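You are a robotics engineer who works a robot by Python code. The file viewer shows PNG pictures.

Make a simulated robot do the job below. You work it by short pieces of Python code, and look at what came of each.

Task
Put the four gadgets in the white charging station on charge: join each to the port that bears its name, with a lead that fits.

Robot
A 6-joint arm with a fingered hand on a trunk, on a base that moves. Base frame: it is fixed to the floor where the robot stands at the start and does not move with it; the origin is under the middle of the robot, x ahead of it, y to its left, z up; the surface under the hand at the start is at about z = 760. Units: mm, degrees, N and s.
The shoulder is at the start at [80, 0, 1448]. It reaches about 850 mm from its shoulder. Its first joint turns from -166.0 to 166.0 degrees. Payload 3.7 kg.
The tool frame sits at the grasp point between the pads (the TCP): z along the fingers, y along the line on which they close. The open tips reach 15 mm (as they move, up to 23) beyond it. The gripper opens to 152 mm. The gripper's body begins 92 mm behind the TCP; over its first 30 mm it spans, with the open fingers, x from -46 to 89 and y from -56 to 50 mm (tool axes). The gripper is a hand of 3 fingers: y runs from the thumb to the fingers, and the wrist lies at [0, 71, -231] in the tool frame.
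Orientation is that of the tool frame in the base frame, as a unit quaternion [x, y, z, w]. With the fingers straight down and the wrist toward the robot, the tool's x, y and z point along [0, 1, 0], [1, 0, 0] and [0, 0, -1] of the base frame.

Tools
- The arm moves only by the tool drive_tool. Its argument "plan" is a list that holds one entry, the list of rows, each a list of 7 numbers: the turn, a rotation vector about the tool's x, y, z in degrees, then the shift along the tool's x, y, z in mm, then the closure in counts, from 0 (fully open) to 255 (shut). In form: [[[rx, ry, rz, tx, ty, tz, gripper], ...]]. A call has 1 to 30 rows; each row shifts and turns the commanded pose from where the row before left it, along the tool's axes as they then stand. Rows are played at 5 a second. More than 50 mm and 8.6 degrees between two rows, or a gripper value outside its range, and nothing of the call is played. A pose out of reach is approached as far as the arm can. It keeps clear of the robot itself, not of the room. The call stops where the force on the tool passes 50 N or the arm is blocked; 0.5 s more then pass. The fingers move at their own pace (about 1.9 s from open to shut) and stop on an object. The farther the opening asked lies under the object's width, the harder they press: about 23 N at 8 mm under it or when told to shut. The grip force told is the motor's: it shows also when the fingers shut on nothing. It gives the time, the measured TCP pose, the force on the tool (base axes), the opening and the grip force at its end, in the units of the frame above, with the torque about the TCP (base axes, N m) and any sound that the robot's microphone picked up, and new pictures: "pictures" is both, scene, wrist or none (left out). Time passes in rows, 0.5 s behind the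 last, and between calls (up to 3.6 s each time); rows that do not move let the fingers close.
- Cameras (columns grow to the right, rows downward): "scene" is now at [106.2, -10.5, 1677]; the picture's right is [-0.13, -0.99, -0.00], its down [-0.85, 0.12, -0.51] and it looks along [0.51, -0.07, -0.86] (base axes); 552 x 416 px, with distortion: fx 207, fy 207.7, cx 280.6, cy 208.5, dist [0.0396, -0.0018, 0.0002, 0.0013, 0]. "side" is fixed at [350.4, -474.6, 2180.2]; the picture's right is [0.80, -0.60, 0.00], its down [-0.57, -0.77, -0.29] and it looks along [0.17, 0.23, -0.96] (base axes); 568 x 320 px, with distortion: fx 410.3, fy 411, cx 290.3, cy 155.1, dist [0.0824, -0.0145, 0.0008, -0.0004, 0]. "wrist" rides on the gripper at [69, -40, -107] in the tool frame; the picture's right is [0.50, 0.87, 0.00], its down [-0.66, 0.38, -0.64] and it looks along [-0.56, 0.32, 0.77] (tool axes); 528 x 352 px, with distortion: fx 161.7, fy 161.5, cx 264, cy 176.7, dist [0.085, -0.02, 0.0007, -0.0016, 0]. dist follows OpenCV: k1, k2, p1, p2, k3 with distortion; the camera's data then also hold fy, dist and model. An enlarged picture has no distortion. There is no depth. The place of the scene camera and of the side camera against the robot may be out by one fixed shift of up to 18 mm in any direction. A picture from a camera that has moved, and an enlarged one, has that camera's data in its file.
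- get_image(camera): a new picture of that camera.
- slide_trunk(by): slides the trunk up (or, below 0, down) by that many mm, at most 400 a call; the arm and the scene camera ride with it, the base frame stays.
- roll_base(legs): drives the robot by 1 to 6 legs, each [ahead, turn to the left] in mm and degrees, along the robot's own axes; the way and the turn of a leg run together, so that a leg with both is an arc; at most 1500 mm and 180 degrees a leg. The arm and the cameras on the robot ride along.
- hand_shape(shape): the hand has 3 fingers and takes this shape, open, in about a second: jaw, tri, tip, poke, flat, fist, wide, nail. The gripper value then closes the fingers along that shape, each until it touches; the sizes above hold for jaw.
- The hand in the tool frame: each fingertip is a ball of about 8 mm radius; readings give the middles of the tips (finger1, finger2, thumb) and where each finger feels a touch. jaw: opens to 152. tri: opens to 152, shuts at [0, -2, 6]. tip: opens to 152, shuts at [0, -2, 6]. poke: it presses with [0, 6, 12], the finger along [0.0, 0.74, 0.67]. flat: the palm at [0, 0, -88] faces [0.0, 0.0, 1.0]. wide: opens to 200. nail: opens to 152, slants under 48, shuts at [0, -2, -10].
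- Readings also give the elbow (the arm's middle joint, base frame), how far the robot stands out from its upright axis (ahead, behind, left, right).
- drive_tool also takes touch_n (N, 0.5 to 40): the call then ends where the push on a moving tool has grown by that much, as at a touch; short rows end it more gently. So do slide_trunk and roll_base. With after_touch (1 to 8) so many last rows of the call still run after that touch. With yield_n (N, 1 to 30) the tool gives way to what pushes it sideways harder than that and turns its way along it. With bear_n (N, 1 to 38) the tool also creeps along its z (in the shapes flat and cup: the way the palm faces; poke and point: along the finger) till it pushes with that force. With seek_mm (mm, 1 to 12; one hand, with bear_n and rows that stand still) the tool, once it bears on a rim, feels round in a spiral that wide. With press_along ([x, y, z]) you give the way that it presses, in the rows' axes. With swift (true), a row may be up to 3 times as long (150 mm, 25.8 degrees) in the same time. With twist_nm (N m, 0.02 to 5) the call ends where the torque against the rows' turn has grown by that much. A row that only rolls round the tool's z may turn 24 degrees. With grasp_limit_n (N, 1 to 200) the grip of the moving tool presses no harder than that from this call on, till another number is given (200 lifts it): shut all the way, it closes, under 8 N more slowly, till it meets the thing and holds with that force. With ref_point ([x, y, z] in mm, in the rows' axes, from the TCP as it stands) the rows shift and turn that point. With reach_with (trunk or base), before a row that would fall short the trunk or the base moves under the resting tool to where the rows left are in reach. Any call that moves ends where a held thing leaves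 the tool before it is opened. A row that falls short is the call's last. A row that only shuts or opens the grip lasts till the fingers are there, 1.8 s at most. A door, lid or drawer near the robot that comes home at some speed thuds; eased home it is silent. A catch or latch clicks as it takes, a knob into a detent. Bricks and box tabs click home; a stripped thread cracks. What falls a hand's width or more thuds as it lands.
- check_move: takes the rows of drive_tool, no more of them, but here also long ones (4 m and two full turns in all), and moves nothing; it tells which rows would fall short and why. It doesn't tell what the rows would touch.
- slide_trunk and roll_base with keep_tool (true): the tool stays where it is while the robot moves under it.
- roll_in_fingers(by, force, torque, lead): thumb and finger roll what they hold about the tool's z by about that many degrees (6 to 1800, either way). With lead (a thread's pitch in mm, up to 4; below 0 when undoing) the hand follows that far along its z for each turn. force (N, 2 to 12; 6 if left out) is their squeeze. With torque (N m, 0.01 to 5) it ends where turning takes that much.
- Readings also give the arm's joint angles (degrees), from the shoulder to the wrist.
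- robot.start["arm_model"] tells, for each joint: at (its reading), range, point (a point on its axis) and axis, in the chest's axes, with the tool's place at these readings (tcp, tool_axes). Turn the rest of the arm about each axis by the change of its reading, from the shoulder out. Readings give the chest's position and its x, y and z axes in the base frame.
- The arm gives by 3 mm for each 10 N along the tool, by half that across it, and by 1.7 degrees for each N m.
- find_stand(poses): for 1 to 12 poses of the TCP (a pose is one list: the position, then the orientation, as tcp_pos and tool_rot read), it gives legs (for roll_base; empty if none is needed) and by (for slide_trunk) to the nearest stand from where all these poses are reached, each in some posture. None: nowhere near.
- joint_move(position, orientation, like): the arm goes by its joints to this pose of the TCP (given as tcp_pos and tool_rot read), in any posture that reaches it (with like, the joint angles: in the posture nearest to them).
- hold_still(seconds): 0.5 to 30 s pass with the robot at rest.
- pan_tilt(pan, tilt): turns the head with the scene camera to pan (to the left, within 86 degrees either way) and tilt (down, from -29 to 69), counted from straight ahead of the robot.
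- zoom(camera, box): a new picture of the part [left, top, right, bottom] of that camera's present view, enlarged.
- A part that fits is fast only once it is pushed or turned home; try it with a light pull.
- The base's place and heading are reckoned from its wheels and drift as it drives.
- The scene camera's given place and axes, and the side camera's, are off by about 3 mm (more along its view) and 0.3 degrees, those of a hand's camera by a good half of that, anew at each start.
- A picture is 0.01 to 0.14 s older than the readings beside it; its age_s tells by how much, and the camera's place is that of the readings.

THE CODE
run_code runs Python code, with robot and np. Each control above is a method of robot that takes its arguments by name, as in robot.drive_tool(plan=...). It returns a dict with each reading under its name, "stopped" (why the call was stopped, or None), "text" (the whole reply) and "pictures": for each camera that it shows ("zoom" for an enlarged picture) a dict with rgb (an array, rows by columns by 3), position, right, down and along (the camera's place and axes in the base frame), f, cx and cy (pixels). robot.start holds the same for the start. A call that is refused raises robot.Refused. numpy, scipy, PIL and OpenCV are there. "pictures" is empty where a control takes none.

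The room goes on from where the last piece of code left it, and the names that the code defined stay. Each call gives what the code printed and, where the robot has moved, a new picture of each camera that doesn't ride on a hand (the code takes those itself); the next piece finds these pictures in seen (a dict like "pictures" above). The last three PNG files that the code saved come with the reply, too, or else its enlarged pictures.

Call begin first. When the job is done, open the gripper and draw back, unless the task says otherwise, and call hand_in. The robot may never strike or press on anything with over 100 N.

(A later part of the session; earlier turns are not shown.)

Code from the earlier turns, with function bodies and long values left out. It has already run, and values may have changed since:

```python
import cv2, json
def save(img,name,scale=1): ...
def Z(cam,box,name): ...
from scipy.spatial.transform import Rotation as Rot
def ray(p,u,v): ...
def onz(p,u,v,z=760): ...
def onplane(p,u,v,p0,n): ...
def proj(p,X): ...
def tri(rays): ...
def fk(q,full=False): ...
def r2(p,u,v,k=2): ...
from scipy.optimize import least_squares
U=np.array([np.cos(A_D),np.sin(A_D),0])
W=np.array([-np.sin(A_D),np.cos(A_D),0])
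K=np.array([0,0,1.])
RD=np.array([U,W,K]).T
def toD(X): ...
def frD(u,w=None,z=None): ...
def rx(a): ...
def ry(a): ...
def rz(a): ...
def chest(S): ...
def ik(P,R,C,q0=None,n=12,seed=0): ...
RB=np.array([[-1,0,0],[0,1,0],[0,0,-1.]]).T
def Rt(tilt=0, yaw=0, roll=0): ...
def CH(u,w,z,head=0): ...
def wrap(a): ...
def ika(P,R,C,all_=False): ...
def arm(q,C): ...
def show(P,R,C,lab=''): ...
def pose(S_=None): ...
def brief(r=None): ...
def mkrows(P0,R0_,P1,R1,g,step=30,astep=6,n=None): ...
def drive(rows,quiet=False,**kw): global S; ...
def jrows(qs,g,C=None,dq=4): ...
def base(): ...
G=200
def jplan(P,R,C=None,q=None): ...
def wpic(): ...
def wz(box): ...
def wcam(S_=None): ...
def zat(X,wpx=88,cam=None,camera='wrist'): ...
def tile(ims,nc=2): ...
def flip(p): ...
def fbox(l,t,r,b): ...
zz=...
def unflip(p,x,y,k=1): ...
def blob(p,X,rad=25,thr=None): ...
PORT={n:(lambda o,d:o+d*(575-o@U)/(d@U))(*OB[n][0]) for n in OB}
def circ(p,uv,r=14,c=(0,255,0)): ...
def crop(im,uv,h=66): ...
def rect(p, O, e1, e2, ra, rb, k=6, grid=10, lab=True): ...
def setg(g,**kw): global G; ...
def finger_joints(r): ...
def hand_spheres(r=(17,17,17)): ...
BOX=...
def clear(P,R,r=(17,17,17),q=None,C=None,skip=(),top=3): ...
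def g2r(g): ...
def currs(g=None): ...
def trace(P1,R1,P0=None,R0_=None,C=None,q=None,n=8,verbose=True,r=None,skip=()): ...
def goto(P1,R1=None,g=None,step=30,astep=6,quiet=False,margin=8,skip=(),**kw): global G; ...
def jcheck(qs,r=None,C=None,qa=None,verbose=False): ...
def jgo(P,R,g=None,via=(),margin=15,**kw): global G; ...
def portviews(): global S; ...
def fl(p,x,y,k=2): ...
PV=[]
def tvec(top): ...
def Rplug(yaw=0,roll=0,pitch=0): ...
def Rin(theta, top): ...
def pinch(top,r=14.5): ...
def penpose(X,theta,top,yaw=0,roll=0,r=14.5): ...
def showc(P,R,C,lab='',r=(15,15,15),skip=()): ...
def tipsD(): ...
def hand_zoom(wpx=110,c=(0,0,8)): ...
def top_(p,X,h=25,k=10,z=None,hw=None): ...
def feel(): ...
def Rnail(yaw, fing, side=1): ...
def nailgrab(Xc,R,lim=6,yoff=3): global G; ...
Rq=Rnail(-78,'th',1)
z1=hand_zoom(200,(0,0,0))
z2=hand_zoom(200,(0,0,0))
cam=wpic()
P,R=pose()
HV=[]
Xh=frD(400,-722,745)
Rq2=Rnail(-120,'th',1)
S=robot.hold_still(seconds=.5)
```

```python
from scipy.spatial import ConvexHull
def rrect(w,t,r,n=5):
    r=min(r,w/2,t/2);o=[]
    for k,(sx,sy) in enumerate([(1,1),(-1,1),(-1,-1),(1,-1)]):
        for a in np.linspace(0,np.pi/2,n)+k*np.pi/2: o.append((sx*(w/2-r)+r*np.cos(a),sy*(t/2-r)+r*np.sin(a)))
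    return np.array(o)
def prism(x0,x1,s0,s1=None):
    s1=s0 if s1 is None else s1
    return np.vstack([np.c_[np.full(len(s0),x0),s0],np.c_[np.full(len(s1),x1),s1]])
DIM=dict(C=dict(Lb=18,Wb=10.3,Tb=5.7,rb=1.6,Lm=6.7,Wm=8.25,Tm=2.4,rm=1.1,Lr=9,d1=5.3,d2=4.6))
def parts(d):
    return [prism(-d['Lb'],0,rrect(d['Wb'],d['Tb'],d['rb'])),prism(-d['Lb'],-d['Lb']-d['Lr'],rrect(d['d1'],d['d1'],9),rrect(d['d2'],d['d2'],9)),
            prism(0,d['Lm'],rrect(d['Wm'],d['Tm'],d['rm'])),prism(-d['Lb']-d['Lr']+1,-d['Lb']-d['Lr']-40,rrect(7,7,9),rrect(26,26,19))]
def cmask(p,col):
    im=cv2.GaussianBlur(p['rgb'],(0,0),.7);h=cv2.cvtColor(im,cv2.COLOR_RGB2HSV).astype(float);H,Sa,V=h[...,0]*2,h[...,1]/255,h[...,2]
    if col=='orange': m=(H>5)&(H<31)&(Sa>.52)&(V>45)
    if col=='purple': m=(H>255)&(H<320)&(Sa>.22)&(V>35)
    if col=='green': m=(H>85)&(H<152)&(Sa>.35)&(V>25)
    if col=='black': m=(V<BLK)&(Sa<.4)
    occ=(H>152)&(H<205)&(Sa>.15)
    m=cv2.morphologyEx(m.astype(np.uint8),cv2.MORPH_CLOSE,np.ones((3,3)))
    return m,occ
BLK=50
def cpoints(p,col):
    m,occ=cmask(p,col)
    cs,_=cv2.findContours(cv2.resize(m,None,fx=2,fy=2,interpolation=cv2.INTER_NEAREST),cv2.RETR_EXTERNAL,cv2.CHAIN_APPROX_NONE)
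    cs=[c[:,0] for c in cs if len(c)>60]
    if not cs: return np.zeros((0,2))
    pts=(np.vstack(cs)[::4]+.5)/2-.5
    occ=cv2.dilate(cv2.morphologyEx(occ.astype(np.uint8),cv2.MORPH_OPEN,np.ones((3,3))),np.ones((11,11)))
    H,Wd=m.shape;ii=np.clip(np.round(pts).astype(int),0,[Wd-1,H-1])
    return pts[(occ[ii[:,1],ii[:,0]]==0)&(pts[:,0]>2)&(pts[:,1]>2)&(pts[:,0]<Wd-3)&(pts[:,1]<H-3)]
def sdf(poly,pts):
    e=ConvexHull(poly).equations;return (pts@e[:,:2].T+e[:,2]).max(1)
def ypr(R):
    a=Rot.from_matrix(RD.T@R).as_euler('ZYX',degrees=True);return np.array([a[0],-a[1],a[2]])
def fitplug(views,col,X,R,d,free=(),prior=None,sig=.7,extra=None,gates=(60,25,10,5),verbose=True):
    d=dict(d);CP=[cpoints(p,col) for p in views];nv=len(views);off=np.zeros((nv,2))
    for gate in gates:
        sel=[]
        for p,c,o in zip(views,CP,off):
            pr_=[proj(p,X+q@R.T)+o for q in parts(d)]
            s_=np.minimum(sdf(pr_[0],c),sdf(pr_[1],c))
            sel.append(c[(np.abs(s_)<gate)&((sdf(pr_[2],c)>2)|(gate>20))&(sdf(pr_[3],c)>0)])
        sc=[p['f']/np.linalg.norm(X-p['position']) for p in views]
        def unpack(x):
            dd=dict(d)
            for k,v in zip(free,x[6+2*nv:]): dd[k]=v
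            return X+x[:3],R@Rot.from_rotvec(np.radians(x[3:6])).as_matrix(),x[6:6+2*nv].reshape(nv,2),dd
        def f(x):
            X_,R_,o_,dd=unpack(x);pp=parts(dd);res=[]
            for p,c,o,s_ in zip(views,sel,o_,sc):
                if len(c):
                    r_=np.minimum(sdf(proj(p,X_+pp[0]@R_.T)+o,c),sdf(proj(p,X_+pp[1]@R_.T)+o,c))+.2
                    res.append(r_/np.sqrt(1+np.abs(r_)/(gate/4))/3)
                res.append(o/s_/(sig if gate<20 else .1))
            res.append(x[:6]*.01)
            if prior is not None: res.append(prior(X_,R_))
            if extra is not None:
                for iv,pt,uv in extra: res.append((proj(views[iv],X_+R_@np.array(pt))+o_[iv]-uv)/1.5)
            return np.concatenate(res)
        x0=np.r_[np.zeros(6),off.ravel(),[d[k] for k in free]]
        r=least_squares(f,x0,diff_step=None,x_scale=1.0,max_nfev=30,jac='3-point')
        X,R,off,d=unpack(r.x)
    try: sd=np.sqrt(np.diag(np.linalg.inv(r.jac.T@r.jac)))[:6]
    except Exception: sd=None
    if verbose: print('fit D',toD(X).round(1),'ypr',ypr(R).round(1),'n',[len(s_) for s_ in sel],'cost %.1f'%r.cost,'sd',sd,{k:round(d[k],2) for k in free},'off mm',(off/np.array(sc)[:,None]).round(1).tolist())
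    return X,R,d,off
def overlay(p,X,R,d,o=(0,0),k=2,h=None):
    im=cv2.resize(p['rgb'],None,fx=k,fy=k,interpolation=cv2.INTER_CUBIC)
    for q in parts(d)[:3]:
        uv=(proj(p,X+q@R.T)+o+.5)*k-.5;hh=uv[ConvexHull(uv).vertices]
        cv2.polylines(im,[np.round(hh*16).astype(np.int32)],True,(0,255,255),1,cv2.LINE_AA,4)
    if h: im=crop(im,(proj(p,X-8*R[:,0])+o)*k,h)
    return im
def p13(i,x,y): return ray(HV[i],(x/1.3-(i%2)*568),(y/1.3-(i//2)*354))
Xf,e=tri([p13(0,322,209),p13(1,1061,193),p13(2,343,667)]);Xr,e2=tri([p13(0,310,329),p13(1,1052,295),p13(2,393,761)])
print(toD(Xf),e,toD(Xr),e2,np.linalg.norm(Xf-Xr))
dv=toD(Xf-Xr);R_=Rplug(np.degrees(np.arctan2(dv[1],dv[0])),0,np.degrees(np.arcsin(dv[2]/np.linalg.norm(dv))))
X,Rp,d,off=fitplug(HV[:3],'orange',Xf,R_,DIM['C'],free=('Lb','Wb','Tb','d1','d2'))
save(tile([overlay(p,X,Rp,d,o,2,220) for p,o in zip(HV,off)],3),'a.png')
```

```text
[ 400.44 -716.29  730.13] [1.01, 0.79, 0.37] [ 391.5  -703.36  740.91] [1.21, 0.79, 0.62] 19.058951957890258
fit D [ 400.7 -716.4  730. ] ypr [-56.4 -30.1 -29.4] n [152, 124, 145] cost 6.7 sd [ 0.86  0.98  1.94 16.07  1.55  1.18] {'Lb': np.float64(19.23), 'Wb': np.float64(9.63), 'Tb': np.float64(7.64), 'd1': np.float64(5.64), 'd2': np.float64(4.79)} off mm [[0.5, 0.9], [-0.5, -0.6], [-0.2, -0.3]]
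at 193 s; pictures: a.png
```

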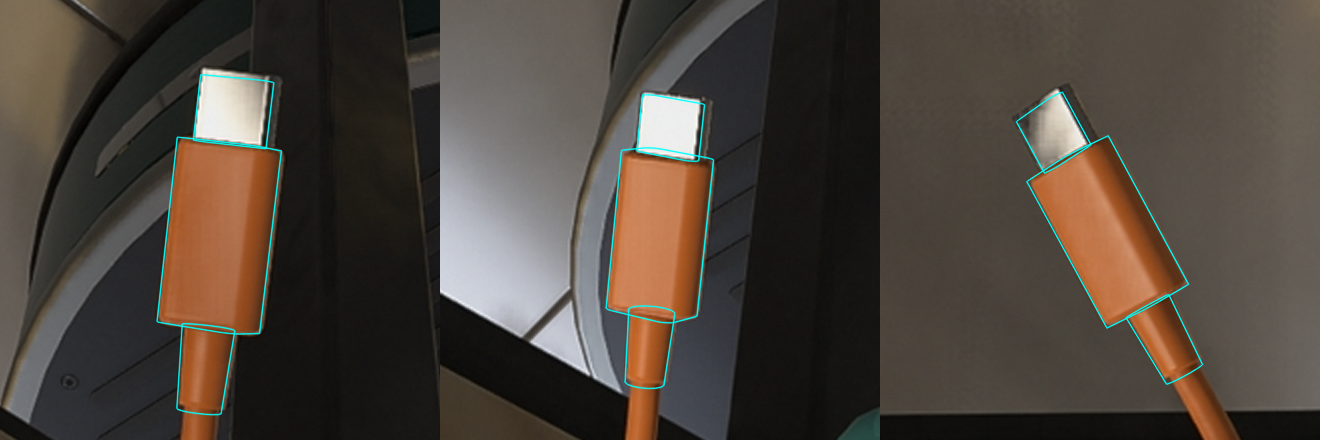

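```python
def flatprior(z=763.2,sz=.7):
    return lambda X,R: np.array([(X[2]-z)/sz,ypr(R)[1]/.7,ypr(R)[2]/.5])
ims=[]
for col,views,X0,yaw in (('orange',[zz[4],PV[0]['o2'],PV[1]['o2']],frD(485,-538.5,763),22),('orange',[zz[4],PV[0]['o1']],frD(469.5,-502,763),22),('purple',[zz[5],PV[1]['p1'],PV[0]['p1']],frD(462,-594,763),2),('purple',[zz[5],PV[1]['p2'],PV[0]['p2']],frD(464,-633,763),2)):
    X_,R_,d,off=fitplug(views,col,X0,Rplug(yaw),DIM['C'],free=('Lb','Wb','Tb','rb','d1','d2'),prior=flatprior(),sig=1.2,gates=(25,12,6,4))
    ims+=[overlay(p,X_,R_,d,o,2,170) for p,o in zip(views[:2],off)]
save(tile(ims,4),'a.png')
```

```text
fit D [ 485.2 -537.9  763. ] ypr [24.   0.1  0. ] n [171, 131, 51] cost 4.5 sd [0.93 0.76 0.66 0.5  0.67 0.54] {'Lb': np.float64(17.44), 'Wb': np.float64(10.61), 'Tb': np.float64(6.33), 'rb': np.float64(2.24), 'd1': np.float64(5.63), 'd2': np.float64(5.04)} off mm [[0.8, -1.0], [-0.4, 0.4], [-0.6, 0.3]]
fit D [ 468.8 -501.3  763.1] ypr [23.6  0.  -0. ] n [188, 139] cost 6.4 sd None {'Lb': np.float64(17.29), 'Wb': np.float64(11.05), 'Tb': np.float64(7.49), 'rb': np.float64(168785.08), 'd1': np.float64(5.79), 'd2': np.float64(5.17)} off mm [[0.6, -0.5], [-0.7, 0.9]]
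fit D [ 462.5 -592.9  762.9] ypr [ 3.5 -0.  -0. ] n [252, 140, 86] cost 6.6 sd [0.89 0.58 0.65 0.5  0.54 0.41] {'Lb': np.float64(17.41), 'Wb': np.float64(10.24), 'Tb': np.float64(6.3), 'rb': np.float64(2.19), 'd1': np.float64(5.57), 'd2': np.float64(4.64)} off mm [[0.8, -0.9], [-0.9, 0.1], [-0.5, 0.5]]
fit D [ 464.5 -632.7  762.9] ypr [ 3.5 -0.1  0. ] n [259, 142, 174] cost 8.1 sd [0.92 0.59 0.65 0.5  0.56 0.52] {'Lb': np.float64(17.48), 'Wb': np.float64(10.31), 'Tb': np.float64(5.96), 'rb': np.float64(2.16), 'd1': np.float64(5.49), 'd2': np.float64(4.62)} off mm [[1.1, -0.9], [-1.2, -0.2], [-0.4, 0.4]]
at 193 s; pictures: a.png
```

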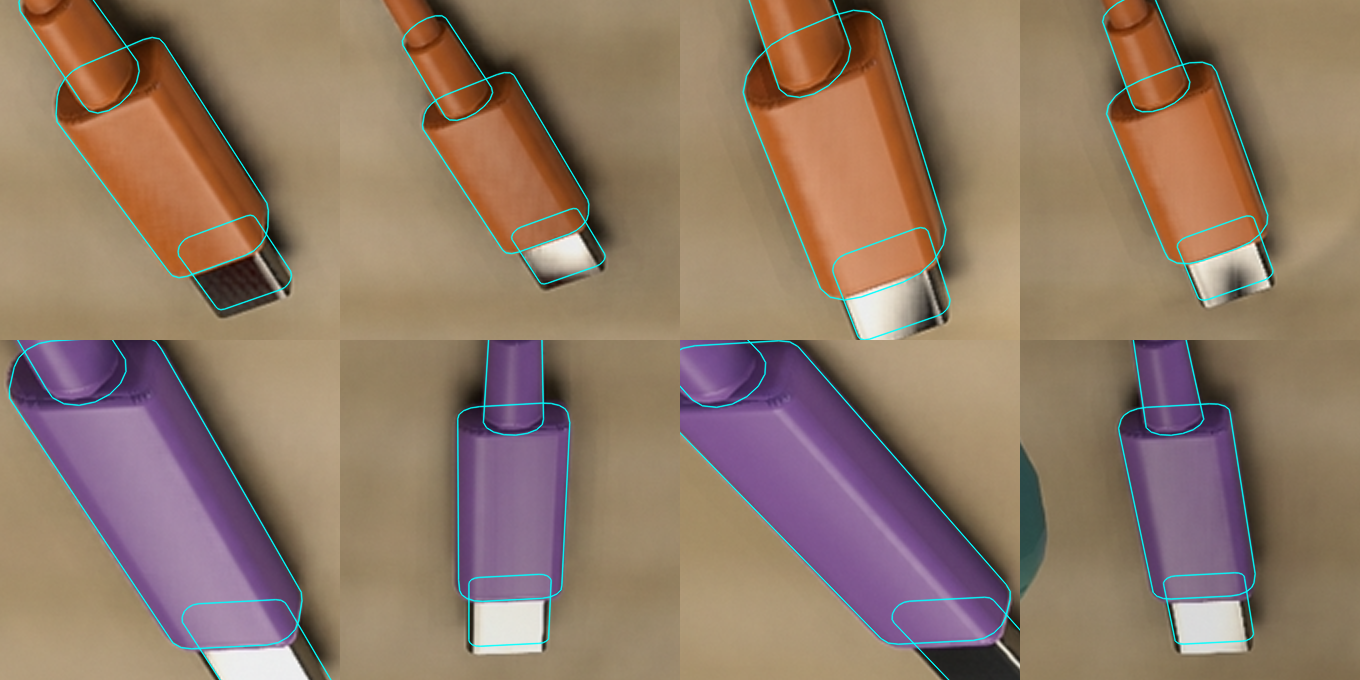

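```python
DIM['C'].update(Lb=17.9,Wb=10.3,Tb=6.1,rb=2.0,Lm=7.4,d1=5.55,d2=4.7)
y0=ypr(Rp);ims=[];cands=[]
for roll in (-40,0,40):
    X_,R_,d,off=fitplug(HV[:3],'orange',X,Rplug(y0[0],roll,y0[1]),DIM['C'],gates=(15,8,4))
    cands.append((X_,R_));ims+=[overlay(p,X_,R_,d,o,2,200) for p,o in zip(HV,off)]
save(tile(ims,3),'a.png')
```

```text
fit D [ 401.2 -718.1  733.9] ypr [-56.5 -29.8  -9.7] n [148, 121, 142] cost 10.0 sd [0.69 0.75 1.22 5.04 1.97 0.71] {} off mm [[-0.1, 0.9], [-0.7, -0.9], [0.8, -0.4]]
fit D [ 401.2 -718.1  733.9] ypr [-56.5 -29.8  -9.7] n [148, 121, 142] cost 10.0 sd [0.69 0.75 1.22 5.04 1.97 0.71] {} off mm [[-0.1, 0.9], [-0.7, -0.9], [0.8, -0.4]]
fit D [ 401.  -717.8  733.5] ypr [-56.4 -30.3  15.4] n [148, 121, 140] cost 9.3 sd [0.67 0.72 1.17 7.18 2.02 0.46] {} off mm [[-0.1, 0.8], [-0.7, -0.9], [0.8, -0.4]]
at 193 s; pictures: a.png
```

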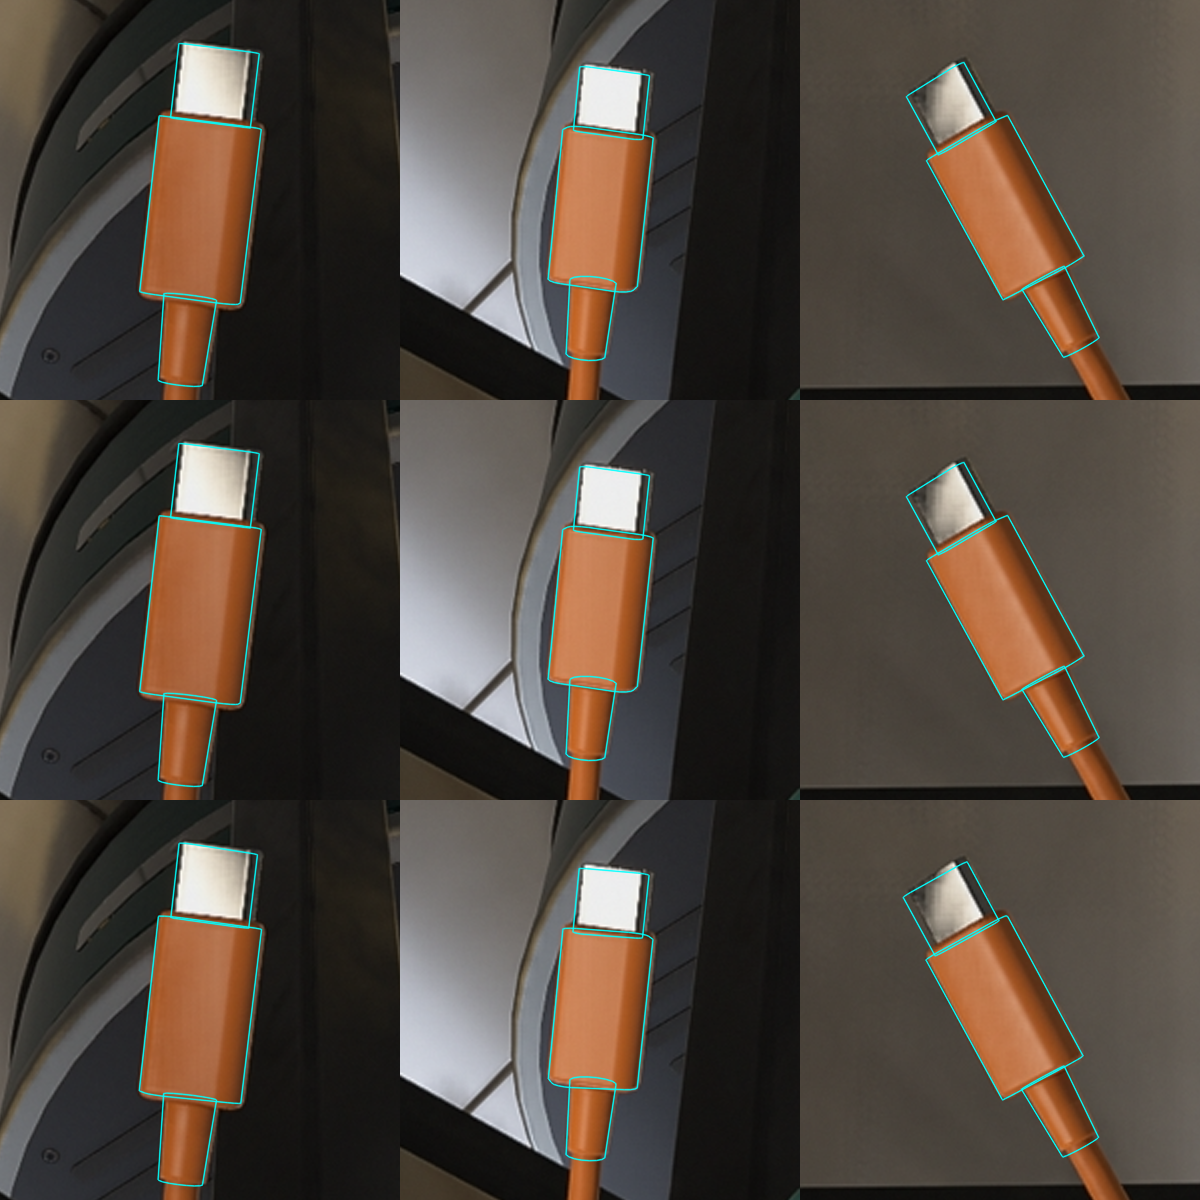

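```python
def parts(d):
    e=abs(d.get('re',1.0));rb=min(abs(d['rb']),d['Tb']/2)
    rings=[]
    for a in (0,45,90):
        dx=e*(1-np.sin(np.radians(a)));sh=e*(1-np.cos(np.radians(a)))
        s_=rrect(d['Wb']-2*sh,d['Tb']-2*sh,max(rb-sh,.2));rings.append(prism(-d['Lb']+dx,-dx,s_))
    return [np.vstack(rings),prism(-d['Lb'],-d['Lb']-d['Lr'],rrect(d['d1'],d['d1'],9),rrect(d['d2'],d['d2'],9)),
            prism(0,d['Lm'],rrect(d['Wm'],d['Tm'],d['rm'])),prism(-d['Lb']-d['Lr']+1,-d['Lb']-d['Lr']-40,rrect(7,7,9),rrect(26,26,19))]
def overlay(p,X,R,d,o=(0,0),k=2,h=None):
    im=cv2.resize(p['rgb'],None,fx=k,fy=k,interpolation=cv2.INTER_CUBIC)
    def px(q): return np.round(((proj(p,X+np.array(q)@R.T)+o+.5)*k-.5)*16).astype(np.int32)
    for q in parts(d)[:3]:
        uv=px(q);cv2.polylines(im,[uv[ConvexHull(uv).vertices]],True,(0,255,255),1,cv2.LINE_AA,4)
    if d['Wb']>d['Tb']+1:
        sg=np.sign((p['position']-X)@R[:,2]);a=d['Wb']/2-d['rb']*.5;t=sg*(d['Tb']/2-d['rb']*.13)
        for s_ in (-1,1):
            for x0,x1 in ((-1,-4),(-d['Lb']+4,-d['Lb']+1)): cv2.polylines(im,[px([(x0,s_*a,t),(x1,s_*a,t)])],False,(255,255,0),1,cv2.LINE_AA,4)
    if h: im=crop(im,(proj(p,X-(d['Lb']+d['Lr']-d['Lm'])/2*R[:,0])+o)*k,h)
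    return im
DIM['C'].update(Lb=19,re=1.2,Lm=6.8,Wb=10.4)
for col,views,X0,yaw in (('orange',[zz[4],PV[0]['o2'],PV[1]['o2']],frD(485,-538.5,763),22),('purple',[zz[5],PV[1]['p1'],PV[0]['p1']],frD(462,-594,763),2),('purple',[zz[5],PV[1]['p2'],PV[0]['p2']],frD(464,-633,763),2)):
    X_,R_,d,off=fitplug(views,col,X0,Rplug(yaw),DIM['C'],free=('Lb','Wb','Tb','rb','re'),prior=flatprior(),sig=1.2,gates=(25,12,6,4))
ims=[]
for roll in (-25,20):
    X_,R_,d,off=fitplug(HV[:3],'orange',X,Rplug(y0[0],roll,y0[1]),DIM['C'],gates=(15,8,4))
    ims+=[overlay(p,X_,R_,d,o,2,200) for p,o in zip(HV,off)]
save(tile(ims,3),'a.png')
```

```text
fit D [ 486.7 -537.2  763. ] ypr [24.1  0.2 -0. ] n [182, 140, 52] cost 5.7 sd None {'Lb': np.float64(20.57), 'Wb': np.float64(10.1), 'Tb': np.float64(4.26), 'rb': np.float64(0.06), 're': np.float64(1.58)} off mm [[0.8, -1.0], [-0.3, 0.6], [-0.7, 0.5]]
fit D [ 463.  -592.9  762.9] ypr [ 3.5 -0.  -0. ] n [256, 141, 88] cost 6.5 sd [1.08 0.64 0.63 0.5  0.54 0.41] {'Lb': np.float64(18.23), 'Wb': np.float64(10.27), 'Tb': np.float64(6.23), 'rb': np.float64(2.16), 're': np.float64(0.67)} off mm [[0.8, -0.9], [-0.8, 0.1], [-0.5, 0.5]]
fit D [ 465.  -632.6  762.8] ypr [3.8 0.1 0. ] n [261, 143, 176] cost 9.7 sd None {'Lb': np.float64(18.21), 'Wb': np.float64(9.72), 'Tb': np.float64(4.25), 'rb': np.float64(0.01), 're': np.float64(-0.0)} off mm [[0.9, -1.0], [-1.2, -0.1], [-0.5, 0.5]]
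fit D [ 401.3 -718.1  732.9] ypr [-56.4 -30.1  -9.9] n [150, 123, 143] cost 7.8 sd [0.66 0.72 1.17 4.6  1.91 0.69] {} off mm [[-0.0, 0.9], [-0.7, -0.8], [0.6, -0.5]]
fit D [ 401.2 -717.8  732.5] ypr [-56.4 -30.7  15.4] n [150, 123, 141] cost 7.3 sd [0.66 0.71 1.14 6.88 1.95 0.44] {} off mm [[0.0, 0.9], [-0.7, -0.8], [0.6, -0.5]]
at 193 s; pictures: a.png
```

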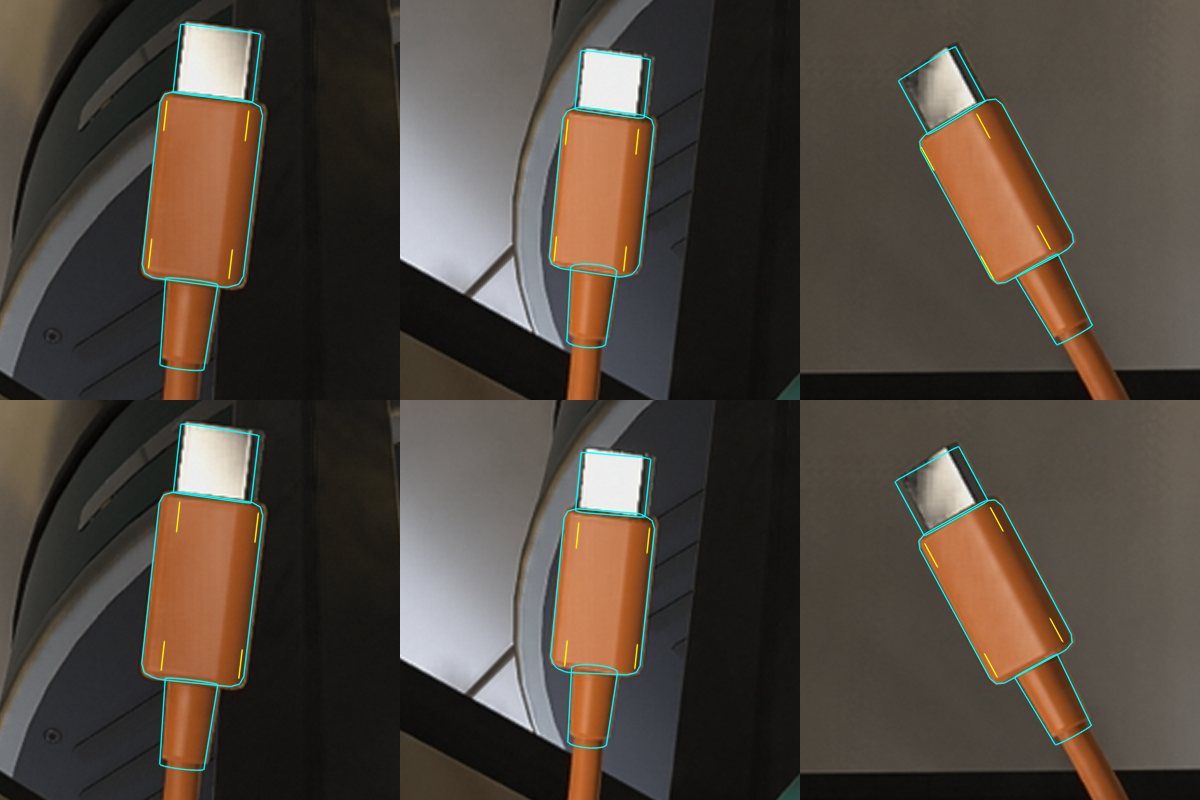

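```python
DIM['C'].update(Lb=18.6,re=.7,Lm=7.0,Wb=10.3)
Xpl=frD(401.3,-718.1,732.9);Rpl=Rplug(-56.4,-15,-30)
def penon(X,Rp,theta,top='f1',back=15,below=3,r=14.5):
    R=Rp@Rin(theta,top);return X+Rp@np.array([-back,0,-below])-R@pinch(top,r),R
C=chest(S)
for th in (50,55,60,65):
    for below in (0,4):
        P,R=penon(Xpl,Rpl,th,'f1',15,below)
        print(th,below,clear(P,R,(15,15,15),top=1),clear(P,R,(21,21,21),top=1),[(q.round().tolist(),round(m)) for q,m in ika(P,R,C)][:1])
```

```text
50 0 [(-12.3, 'desk', 'th')] [(-16.8, 'desk', 'th')] [([27.0, 14.0, 0.0, 70.0, 21.0, -84.0, 63.0], 31)]
50 4 [(-15.6, 'desk', 'th')] [(-17.9, 'desk', 'th')] [([27.0, 14.0, 0.0, 69.0, 21.0, -83.0, 62.0], 32)]
55 0 [(-14.2, 'desk', 'th')] [(-17.8, 'desk', 'th')] [([27.0, 11.0, 0.0, 74.0, 21.0, -80.0, 61.0], 35)]
55 4 [(-17.5, 'desk', 'th')] [(-18.9, 'desk', 'th')] [([27.0, 11.0, 0.0, 74.0, 21.0, -80.0, 60.0], 35)]
60 0 [(-16.2, 'desk', 'th')] [(-18.7, 'desk', 'th')] [([26.0, 7.0, 0.0, 77.0, 20.0, -76.0, 58.0], 39)]
60 4 [(-19.6, 'desk', 'th')] [(-21.2, 'desk', 'th')] [([26.0, 7.0, 0.0, 77.0, 20.0, -75.0, 58.0], 40)]
65 0 [(-18.5, 'desk', 'th')] [(-20.3, 'desk', 'th')] [([26.0, 4.0, 0.0, 80.0, 20.0, -71.0, 56.0], 44)]
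65 4 [(-21.8, 'desk', 'th')] [(-23.6, 'desk', 'th')] [([26.0, 4.0, 0.0, 79.0, 20.0, -70.0, 56.0], 45)]
at 193 s; pictures: none, as the robot has not moved
```

```python
for th in (20,30,40):
  for dy,dr in ((0,0),(-10,10),(-15,15)):
    Rp=Rpl@rz(dy)@rx(dr)
    R=Rp@Rin(th,'f1');P=Xpl+Rpl@np.array([-14.5,0,0])-R@pinch('f1')
    print(th,dy,dr,clear(P,R,(15,15,15),top=1),clear(P,R,(21,21,21),top=1),[(q.round().tolist(),round(m)) for q,m in ika(P,R,C)][:1])
```

```text
20 0 0 [(-5.3, 'desk', 'th')] [(-8.0, 'desk', 'th')] []
20 -10 10 [(0.1, 'desk', 'th')] [(-2.2, 'desk', 'th')] []
20 -15 15 [(3.1, 'desk', 'th')] [(0.7, 'desk', 'th')] [([35.0, 37.0, 0.0, 30.0, 36.0, -81.0, 76.0], 28)]
30 0 0 [(-7.0, 'desk', 'th')] [(-11.2, 'desk', 'th')] [([29.0, 36.0, 0.0, 33.0, 25.0, -87.0, 66.0], 28)]
30 -10 10 [(-4.3, 'desk', 'th')] [(-6.1, 'desk', 'th')] [([32.0, 28.0, 0.0, 48.0, 30.0, -85.0, 75.0], 30)]
30 -15 15 [(-1.9, 'desk', 'th')] [(-3.9, 'desk', 'th')] [([33.0, 24.0, 0.0, 55.0, 32.0, -83.0, 80.0], 32)]
40 0 0 [(-9.3, 'desk', 'th')] [(-14.1, 'desk', 'th')] [([28.0, 23.0, 0.0, 57.0, 23.0, -88.0, 66.0], 27)]
40 -10 10 [(-7.8, 'desk', 'th')] [(-9.5, 'desk', 'th')] [([29.0, 18.0, 0.0, 64.0, 27.0, -82.0, 75.0], 33)]
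40 -15 15 [(-6.8, 'desk', 'th')] [(-7.5, 'desk', 'th')] [([30.0, 16.0, 0.0, 68.0, 28.0, -78.0, 79.0], 37)]
at 193 s; pictures: none, as the robot has not moved
```

```python
def Rside(Rp,fing='th',side=1): return Rp@RD.T@Rnail(0,fing,side)
for dz in (0,-100):
  C2=(C[0]+[0,0,dz],C[1])
  for f,side in (('th',1),('f1',-1),('f2',1),('f2',-1)):
    R=Rside(Rpl,f,side);P=Xpl+Rpl@np.array([-9,-4*side,0])-R@np.array([0,0,6.])
    print(dz,f,side,clear(P,R,(26,26,26),top=1),[(q.round().tolist(),round(m)) for q,m in ika(P,R,C2)][:1])
brief()
```

```text
0 th 1 [(3.3, 'desk', 'th')] []
0 f1 -1 [(-4.5, 'desk', 'f2')] []
0 f2 1 [(3.3, 'desk', 'f2')] []
0 f2 -1 [(-4.5, 'desk', 'th')] []
-100 th 1 [(3.3, 'desk', 'th')] []
-100 f1 -1 [(-4.5, 'desk', 'f2')] [([26.0, 36.0, 0.0, 53.0, 5.0, -83.0, 166.0], 6)]
-100 f2 1 [(3.3, 'desk', 'f2')] [([19.0, 42.0, 0.0, 38.0, -32.0, -86.0, -134.0], 29)]
-100 f2 -1 [(-4.5, 'desk', 'th')] []
t193 stop: None | D [ 389.7 -741.9  791. ] F [ 0.7 -0.8 -0.6] T [-0.02 -0.    0.  ] grip 79.9 0.0 q [ 34.  11.   0.  82.  12. -55. 162.]
    {'mean force': [0.23, 0.38, 0.01], 'stops so far': '2, the hardest at 54 N'}
at 193 s; pictures: none, as the robot has not moved
```

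```python
for dz in (-100,-160):
  C2=(C[0]+[0,0,dz],C[1])
  for yaw,roll,pitch in ((-65,-10,-20),(-65,0,-20),(-60,0,-15),(-56,-15,-30)):
    R=Rside(Rplug(yaw,roll,pitch),'th',1);P=Xpl+Rpl@np.array([-8,-4,0])-R@np.array([0,0,6.])
    print(dz,yaw,roll,pitch,clear(P,R,(26,26,26),top=1),[(q.round().tolist(),round(m),arm(q,C2)) for q,m in ika(P,R,C2)][:1])
```

```text
-100 -65 -10 -20 [(13.7, 'desk', 'th')] [([35.0, 35.0, 0.0, 53.0, 35.0, -96.0, 115.0], 19, (array([ 224., -614., 1010.]), array([ 404., -803.,  968.])))]
-100 -65 0 -20 [(16.3, 'desk', 'f2')] [([40.0, 32.0, 0.0, 58.0, 44.0, -96.0, 113.0], 19, (array([ 201., -614.,  997.]), array([ 365., -818.,  960.])))]
-100 -60 0 -15 [(14.0, 'desk', 'th')] [([39.0, 29.0, 0.0, 64.0, 42.0, -97.0, 109.0], 18, (array([ 195., -601.,  987.]), array([ 364., -803.,  966.])))]
-100 -56 -15 -30 [(3.4, 'desk', 'th')] []
-160 -65 -10 -20 [(13.7, 'desk', 'th')] [([35.0, 35.0, 0.0, 67.0, 36.0, -107.0, 123.0], 8, (array([ 223., -612.,  947.]), array([ 404., -803.,  968.])))]
-160 -65 0 -20 [(16.3, 'desk', 'f2')] [([40.0, 32.0, 0.0, 71.0, 45.0, -105.0, 123.0], 10, (array([ 200., -613.,  936.]), array([ 365., -818.,  960.])))]
-160 -60 0 -15 [(14.0, 'desk', 'th')] [([39.0, 29.0, 0.0, 76.0, 44.0, -107.0, 118.0], 8, (array([ 196., -603.,  928.]), array([ 364., -803.,  966.])))]
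-160 -56 -15 -30 [(3.4, 'desk', 'th')] [([32.0, 49.0, 0.0, 37.0, 32.0, -107.0, 113.0], 8, (array([ 271., -643., 1009.]), array([ 458., -821.,  952.])))]
at 193 s; pictures: none, as the robot has not moved
```

```python
goto(frD(390,-740,810),Rnail(-75,'th',1),quiet=True)
S=robot.hand_shape(shape='tip');setg(190)
S=robot.slide_trunk(by=-90,keep_tool=True);brief()
Rg=Rside(Rplug(-65,-10,-20),'th',1);Pg=Xpl+Rpl@np.array([-9,-3,0])-Rg@np.array([0,0,6.])
goto(Pg-45*Rg[:,2],Rg,margin=8)
goto(Pg-18*Rg[:,2],Rg,margin=5,touch_n=4);S=robot.hold_still(seconds=.5)
p=zat(Xpl,100)
X_,R_,d,off=fitplug([p],'orange',Xpl,Rpl,DIM['C'],prior=lambda X,R:np.r_[(X-Xpl)/2,(ypr(R)-ypr(Rpl))/4],sig=.01)
save(tile([overlay(p,Xpl,Rpl,d,(0,0),2,300),overlay(p,X_,R_,d,off[0],2,300)]),'a.png')
```

```text
t200 stop: None | D [ 389.4 -741.6  810.8] F [-0.4 -0.8  0.2] T [-0.03 -0.01  0.03] grip 39.3 0.0 q [ 39.  19.   0.  95.  36. -94. 124.]
    {'stops so far': '2, the hardest at 54 N'}
t202 stop: None | D [ 410.2 -725.9  783.7] F [-0.3 -0.4  0.3] T [-0.02  0.02  0.01] grip 39.3 0.1 q [ 35.  38.   0.  54.  35. -99. 118.]
    {"joints allow a turn about the tool's z of": [50.0, -30.0], 'stops so far': '2, the hardest at 54 N'}
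t203 stop: None | D [ 403.  -719.3  761.5] F [ 0.5 -0.5  0.5] T [0.01 0.02 0.  ] grip 39.3 0.0 q [ 35.  36.   0.  53.  35. -96. 116.]
    {"joints allow a turn about the tool's z of": [50.0, -30.0], 'stops so far': '2, the hardest at 54 N'}
fit D [ 403.6 -718.7  733. ] ypr [-56.3 -31.4 -12.6] n [168] cost 2.6 sd [1.04 0.31 0.9  3.27 3.35 0.48] {} off mm [[-0.0, -0.0]]
at 204 s; pictures: scene, side, a.png
```

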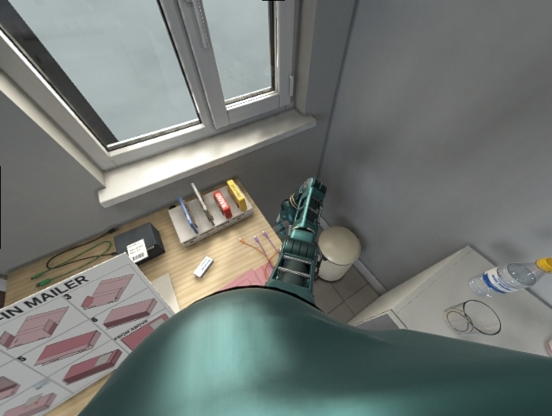

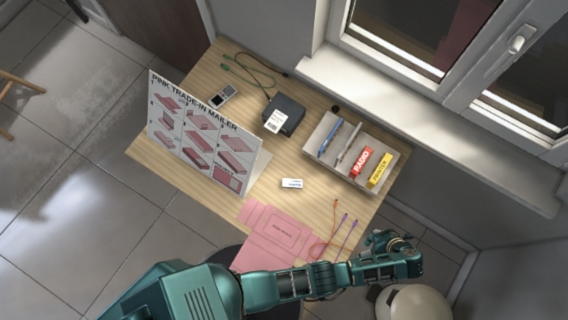

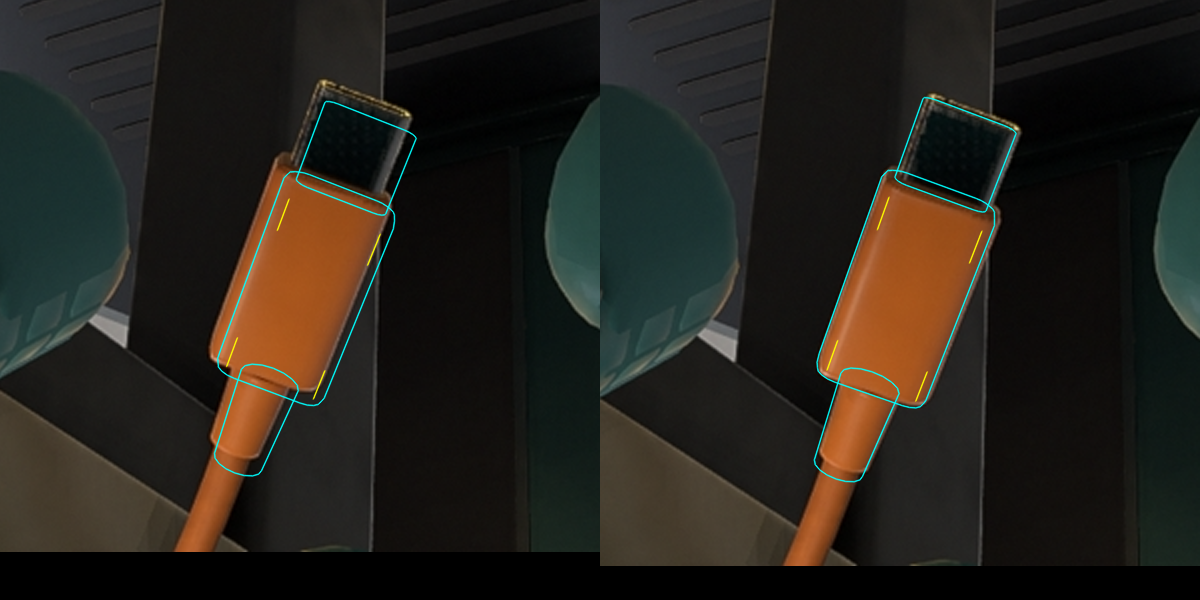

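```python
Xpl,Rpl=X_,R_
Pg=Xpl+Rpl@np.array([-9,-3,0])-Rg@np.array([0,0,6.])
goto(Pg,Rg,margin=3,touch_n=4,step=6)
z1=hand_zoom(100,(0,0,6))
setg(255,grasp_limit_n=7);drive([[0,0,0,0,0,0,G]]*5);feel()
z2=hand_zoom(100,(0,0,6))
save(tile([z1['rgb'],z2['rgb']]),'a.png',1.3)
```

```text
t205 stop: None | D [ 399.6 -714.5  742.4] F [ 0.7 -0.2  0.4] T [ 0.01 -0.03  0.  ] grip 39.3 0.1 q [ 35.  36.   0.  50.  35. -94. 114.]
    {"joints allow a turn about the tool's z of": [50.0, -20.0], 'stops so far': '2, the hardest at 54 N'}
t207 stop: stopped in row 2: the held thing left the tool; the commanded pose is now the measured one | D [ 399.6 -714.3  742.3] F [ 0.1 -0.  -0.6] T [-0.01 -0.03  0.04] grip 0.0 2.8 q [ 35.  36.   0.  50.  35. -94. 114.]
    {'mean force': [0.1, 0.37, -0.22], "joints allow a turn about the tool's z of": [50.0, -20.0], 'stops so far': '2, the hardest at 54 N', 'stopped in row 2': 'the held thing left the tool; the commanded pose is now the measured one'}
tips [[7.1, 3.5, 7.0], [-7.7, 4.2, 5.8], [0.2, -9.1, 6.6]] touch None
  tipsD [[397.3, -720.4, 734.0], [391.2, -708.4, 740.2], [405.6, -708.7, 734.7]]  touchD []
at 207 s; pictures: scene, side, a.png
```

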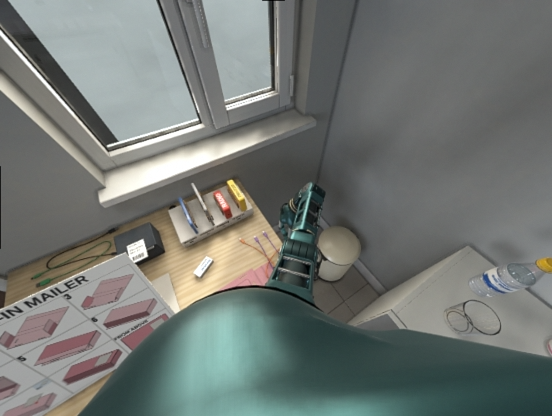

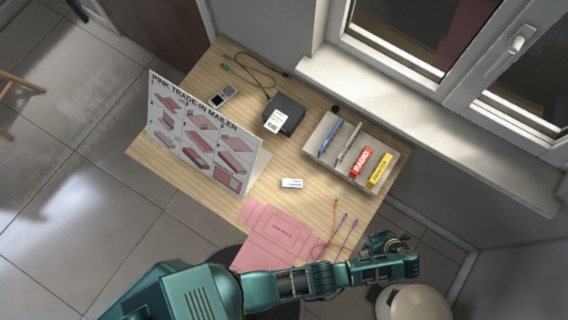

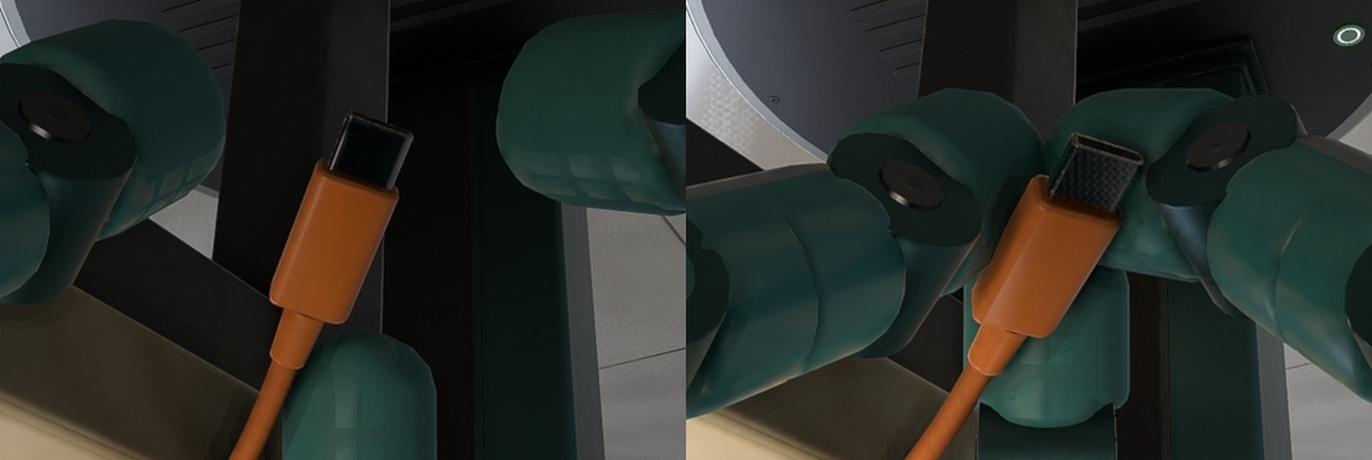

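```python
P,R=pose()
def intool(X,Rp):
    P,R=pose();return R.T@(X-P),R.T@Rp
X_,R_,d,off=fitplug([z1],'orange',Xpl,Rpl,DIM['C'],prior=lambda X,R:np.r_[(X-Xpl)/4,(ypr(R)-ypr(Rpl))/6],sig=.01)
x,r_=intool(X_,R_);print('front',x,'centre',x-9.3*r_[:,0],'axis',r_[:,0],'left',r_[:,1])
o1=overlay(z1,X_,R_,d,off[0],2)
def drawtips(im,p,k=2):
    P,R=pose()
    for t in S['fingertips']:
        X=P+R@np.array(t);uv=(proj(p,X)+.5)*k-.5;rr=8*p['f']*k/((X-p['position'])@p['along'])
        cv2.circle(im,(int(uv[0]),int(uv[1])),int(rr),(255,0,255),1,cv2.LINE_AA);cv2.circle(im,(int(uv[0]),int(uv[1])),2,(255,0,255),-1)
    return im
save(np.vstack([o1,drawtips(cv2.resize(z2['rgb'],None,fx=2,fy=2),z2)]),'a.png')
```

```text
fit D [ 402.7 -718.4  734. ] ypr [-56.3 -31.3 -11.1] n [166] cost 1.6 sd [1.28 0.33 1.08 4.55 4.35 0.7 ] {} off mm [[0.0, 0.0]]
front [ 7.59 -2.12  5.82] centre [-1.45 -0.63  4.19] axis [ 0.97 -0.16  0.18] left [-0.17 -0.98  0.07]
at 207 s; pictures: a.png
```

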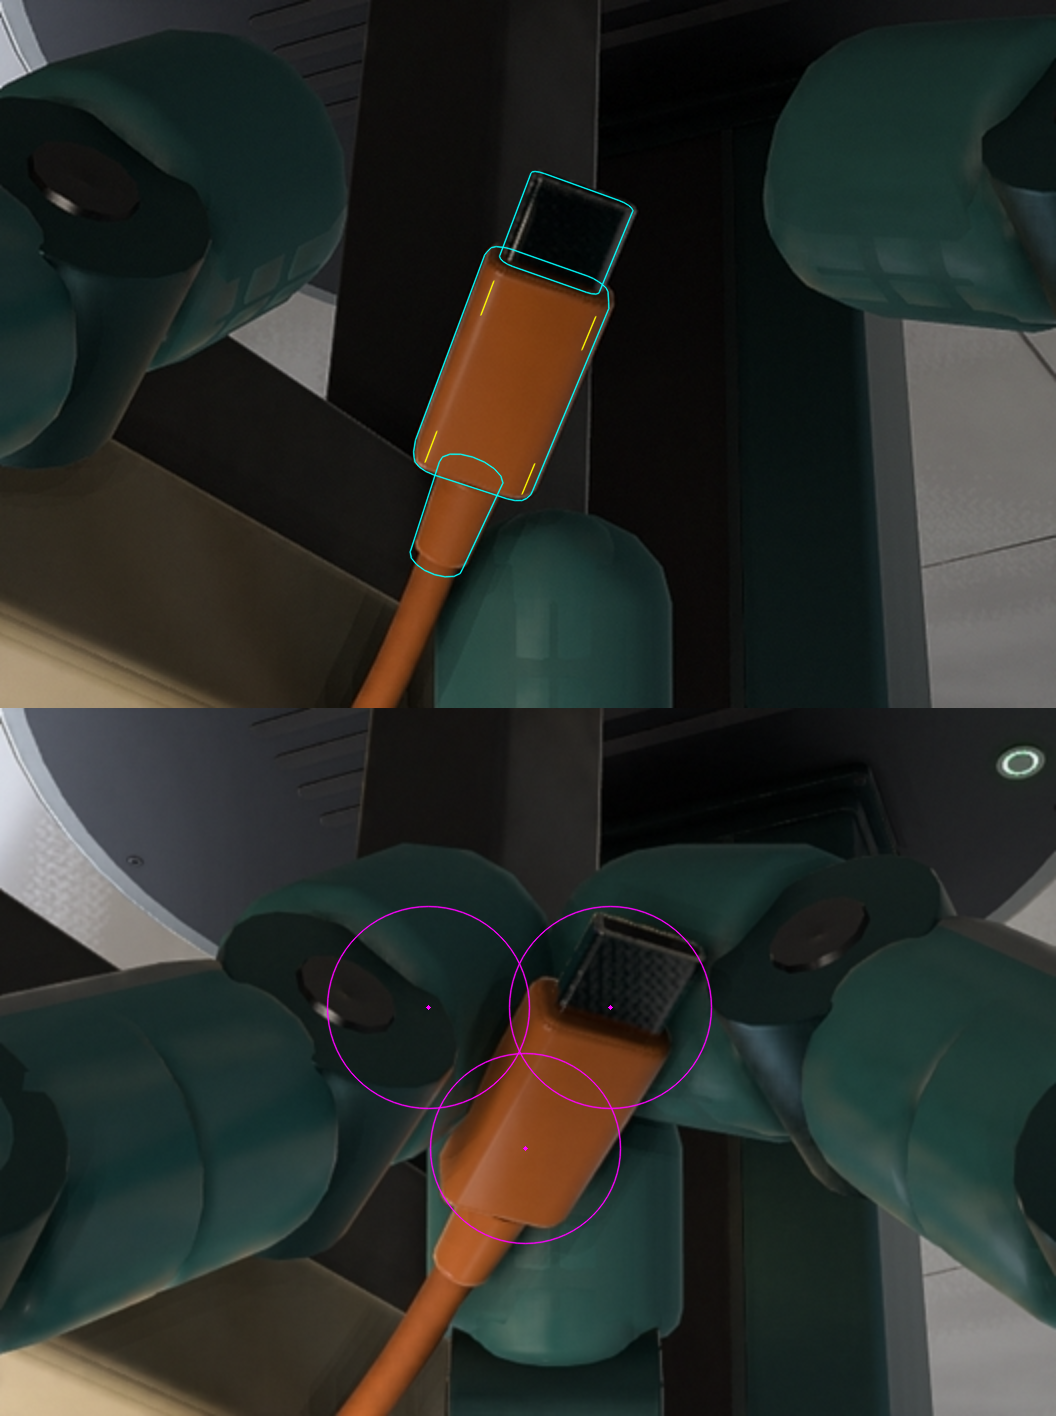

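```python
setg(170,grasp_limit_n=200);S=robot.hold_still(seconds=1)
P,R=pose();goto(P-45*R[:,2],R,margin=0,step=8,quiet=True)
p=zat(Xpl,130);save(p['rgb'],'a.png',1.5)
goto(frD(420,-690,840),Rnail(-50,'th',1),quiet=True)
S=robot.slide_trunk(by=90,keep_tool=True);brief()
rng=np.random.default_rng(1);C=chest(S);cal=[]
tg=frD(568,-510,800)
CAMP=np.array([69,-40,-107.]);CAMA=np.array([-.556,.321,.766])
tries=0
while len(cal)<16 and tries<4000:
    tries+=1
    R=RD@rz(rng.uniform(-35,35))@ry(-rng.uniform(0,55))@rx(rng.uniform(-30,30))@rz(rng.uniform(-130,20))@RB
    P=frD(rng.uniform(420,490),rng.uniform(-600,-440),rng.uniform(820,900))
    cp=P+R@CAMP;dv=tg-cp
    if (dv@(R@CAMA))/np.linalg.norm(dv)<.85 or dv@U<110: continue
    ss=[s_ for s_ in ika(P,R,C) if s_[1]>8 and abs(s_[0][0])<60 and s_[0][5]<-15 and abs(s_[0][4])<90]
    if not ss or clear(P,R,(50,50,50),ss[0][0],C)[0][0]<30: continue
    cal.append((P,R,ss[0][0]))
order=[];q=np.array(S['joint angles']);rest=list(cal)
while rest:
    k=int(np.argmin([np.abs(c[2]-q).sum() for c in rest]));order.append(rest.pop(k));
    print(order[-1][2].round(),jcheck([order[-1][2]],(50,50,50),C,q));q=order[-1][2]
```

```text
t214 stop: None | D [ 420.9 -691.   839.4] F [-0.5 -0.8  0.1] T [0.03 0.01 0.  ] grip 51.3 0.0 q [ 32.  20.   0.  80.  40. -94. 101.]
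    {'stops so far': '2, the hardest at 54 N'}
[-13.  -8.   0. 113.   7. -85.  41.] (38.3, 'desk', 'th')
[  5. -12.   0. 112.   2. -86.  -6.] (35.0, 'desk', 'th')
[  7.  -7.   0. 107.   2. -85. -18.] (35.7, 'desk', 'th')
[ -0. -11.   0. 110. -10. -73. -64.] (38.4, 'desk', 'th')
[  7.  -2.   0. 108. -12. -84. -83.] (40.1, 'desk', 'th')
[  6.   2.   0. 103.  -2. -82. -84.] (33.5, 'reader', 'f2')
[  5.  -3.   0. 104. -11. -66. -99.] (37.0, 'reader', 'f2')
[   6.    3.    0.  109.   -0.  -77. -118.] (52.4, 'reader', 'f2')
[  15.   -2.    0.  100.   14.  -73. -115.] (34.9, 'desk', 'th')
[  31.   13.    0.   90.   13.  -97. -102.] (36.3, 'desk', 'th')
[  13.    8.    0.  109.   -5. -103.  -96.] (65.2, 'desk', 'th')
[ 19.   8.   0.  97.   1. -98. -54.] (48.5, 'desk', 'th')
[ -18.    9.    0.   99.  -40.  -97. -108.] (44.5, 'radio', 'f2')
[-12. -12.   0. 113. -56. -57. -96.] (68.8, 'desk', 'f1')
[ -6.  -7.   0.  97. -61. -47. -90.] (30.8, 'desk', 'f1')
[-28. -13.   0. 102. -79. -78. -44.] (31.1, 'desk', 'f1')
at 214 s; pictures: scene, side, a.png
```

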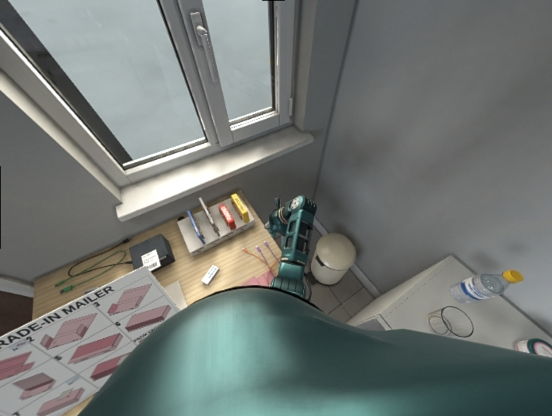

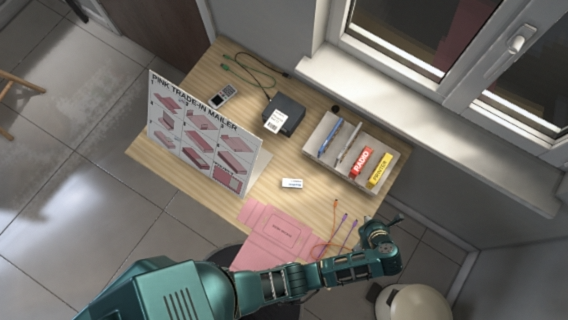

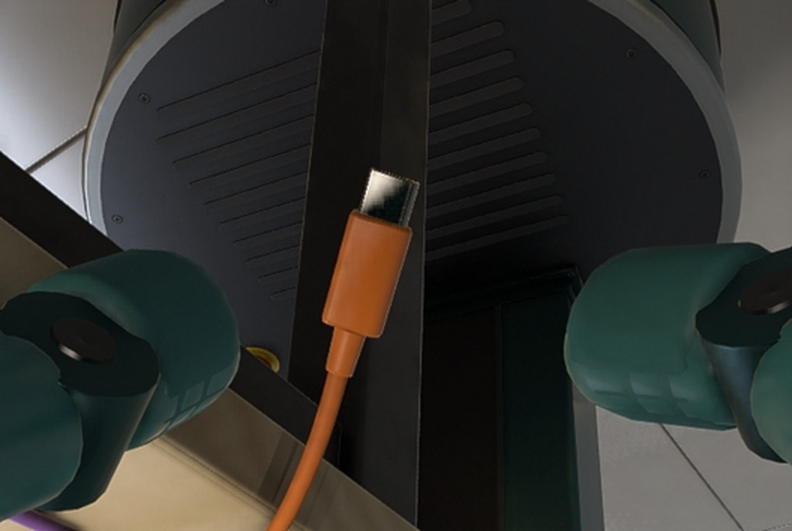

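```python
setg(120)
CAL=[]
for P,R,q in order:
    assert jcheck([q])[0]>20
    rows,_=jrows([q],G,dq=5);drive(rows,True)
    if S['stopped']: break
    S=robot.hold_still(seconds=.8);cam=wpic();d={}
    for n in ('sRADIO','sPRINTER','sPHONE','sREADER','gRADIO'):
        uv=proj(cam,PORT[n])
        if 30<uv[0]<498 and 25<uv[1]<327: d[n]=zat(PORT[n],88,cam)
    CAL.append(dict(S=S,pics=d,cam=cam))
brief()
ims=[]
for c in CAL:
    for n in ('sRADIO','sPRINTER','sPHONE','sREADER','gRADIO'):
        ims.append(rect(c['pics'][n],PORT[n],-W,K,(-13,13),(-8,8),5,0) if n in c['pics'] else np.zeros((80,130,3),np.uint8))
save(tile(ims,10),'a.png')
```

```text
t259 stop: None | D [ 440.3 -531.7  885.3] F [-0.2 -0.2 -0.1] T [ 0.02 -0.01 -0.01] grip 79.9 0.0 q [-28. -13.   0. 102. -79. -78. -44.]
    {'mean force': [0.05, -0.31, -0.08], 'stops so far': '2, the hardest at 54 N'}
at 259 s; pictures: scene, side, a.png
```

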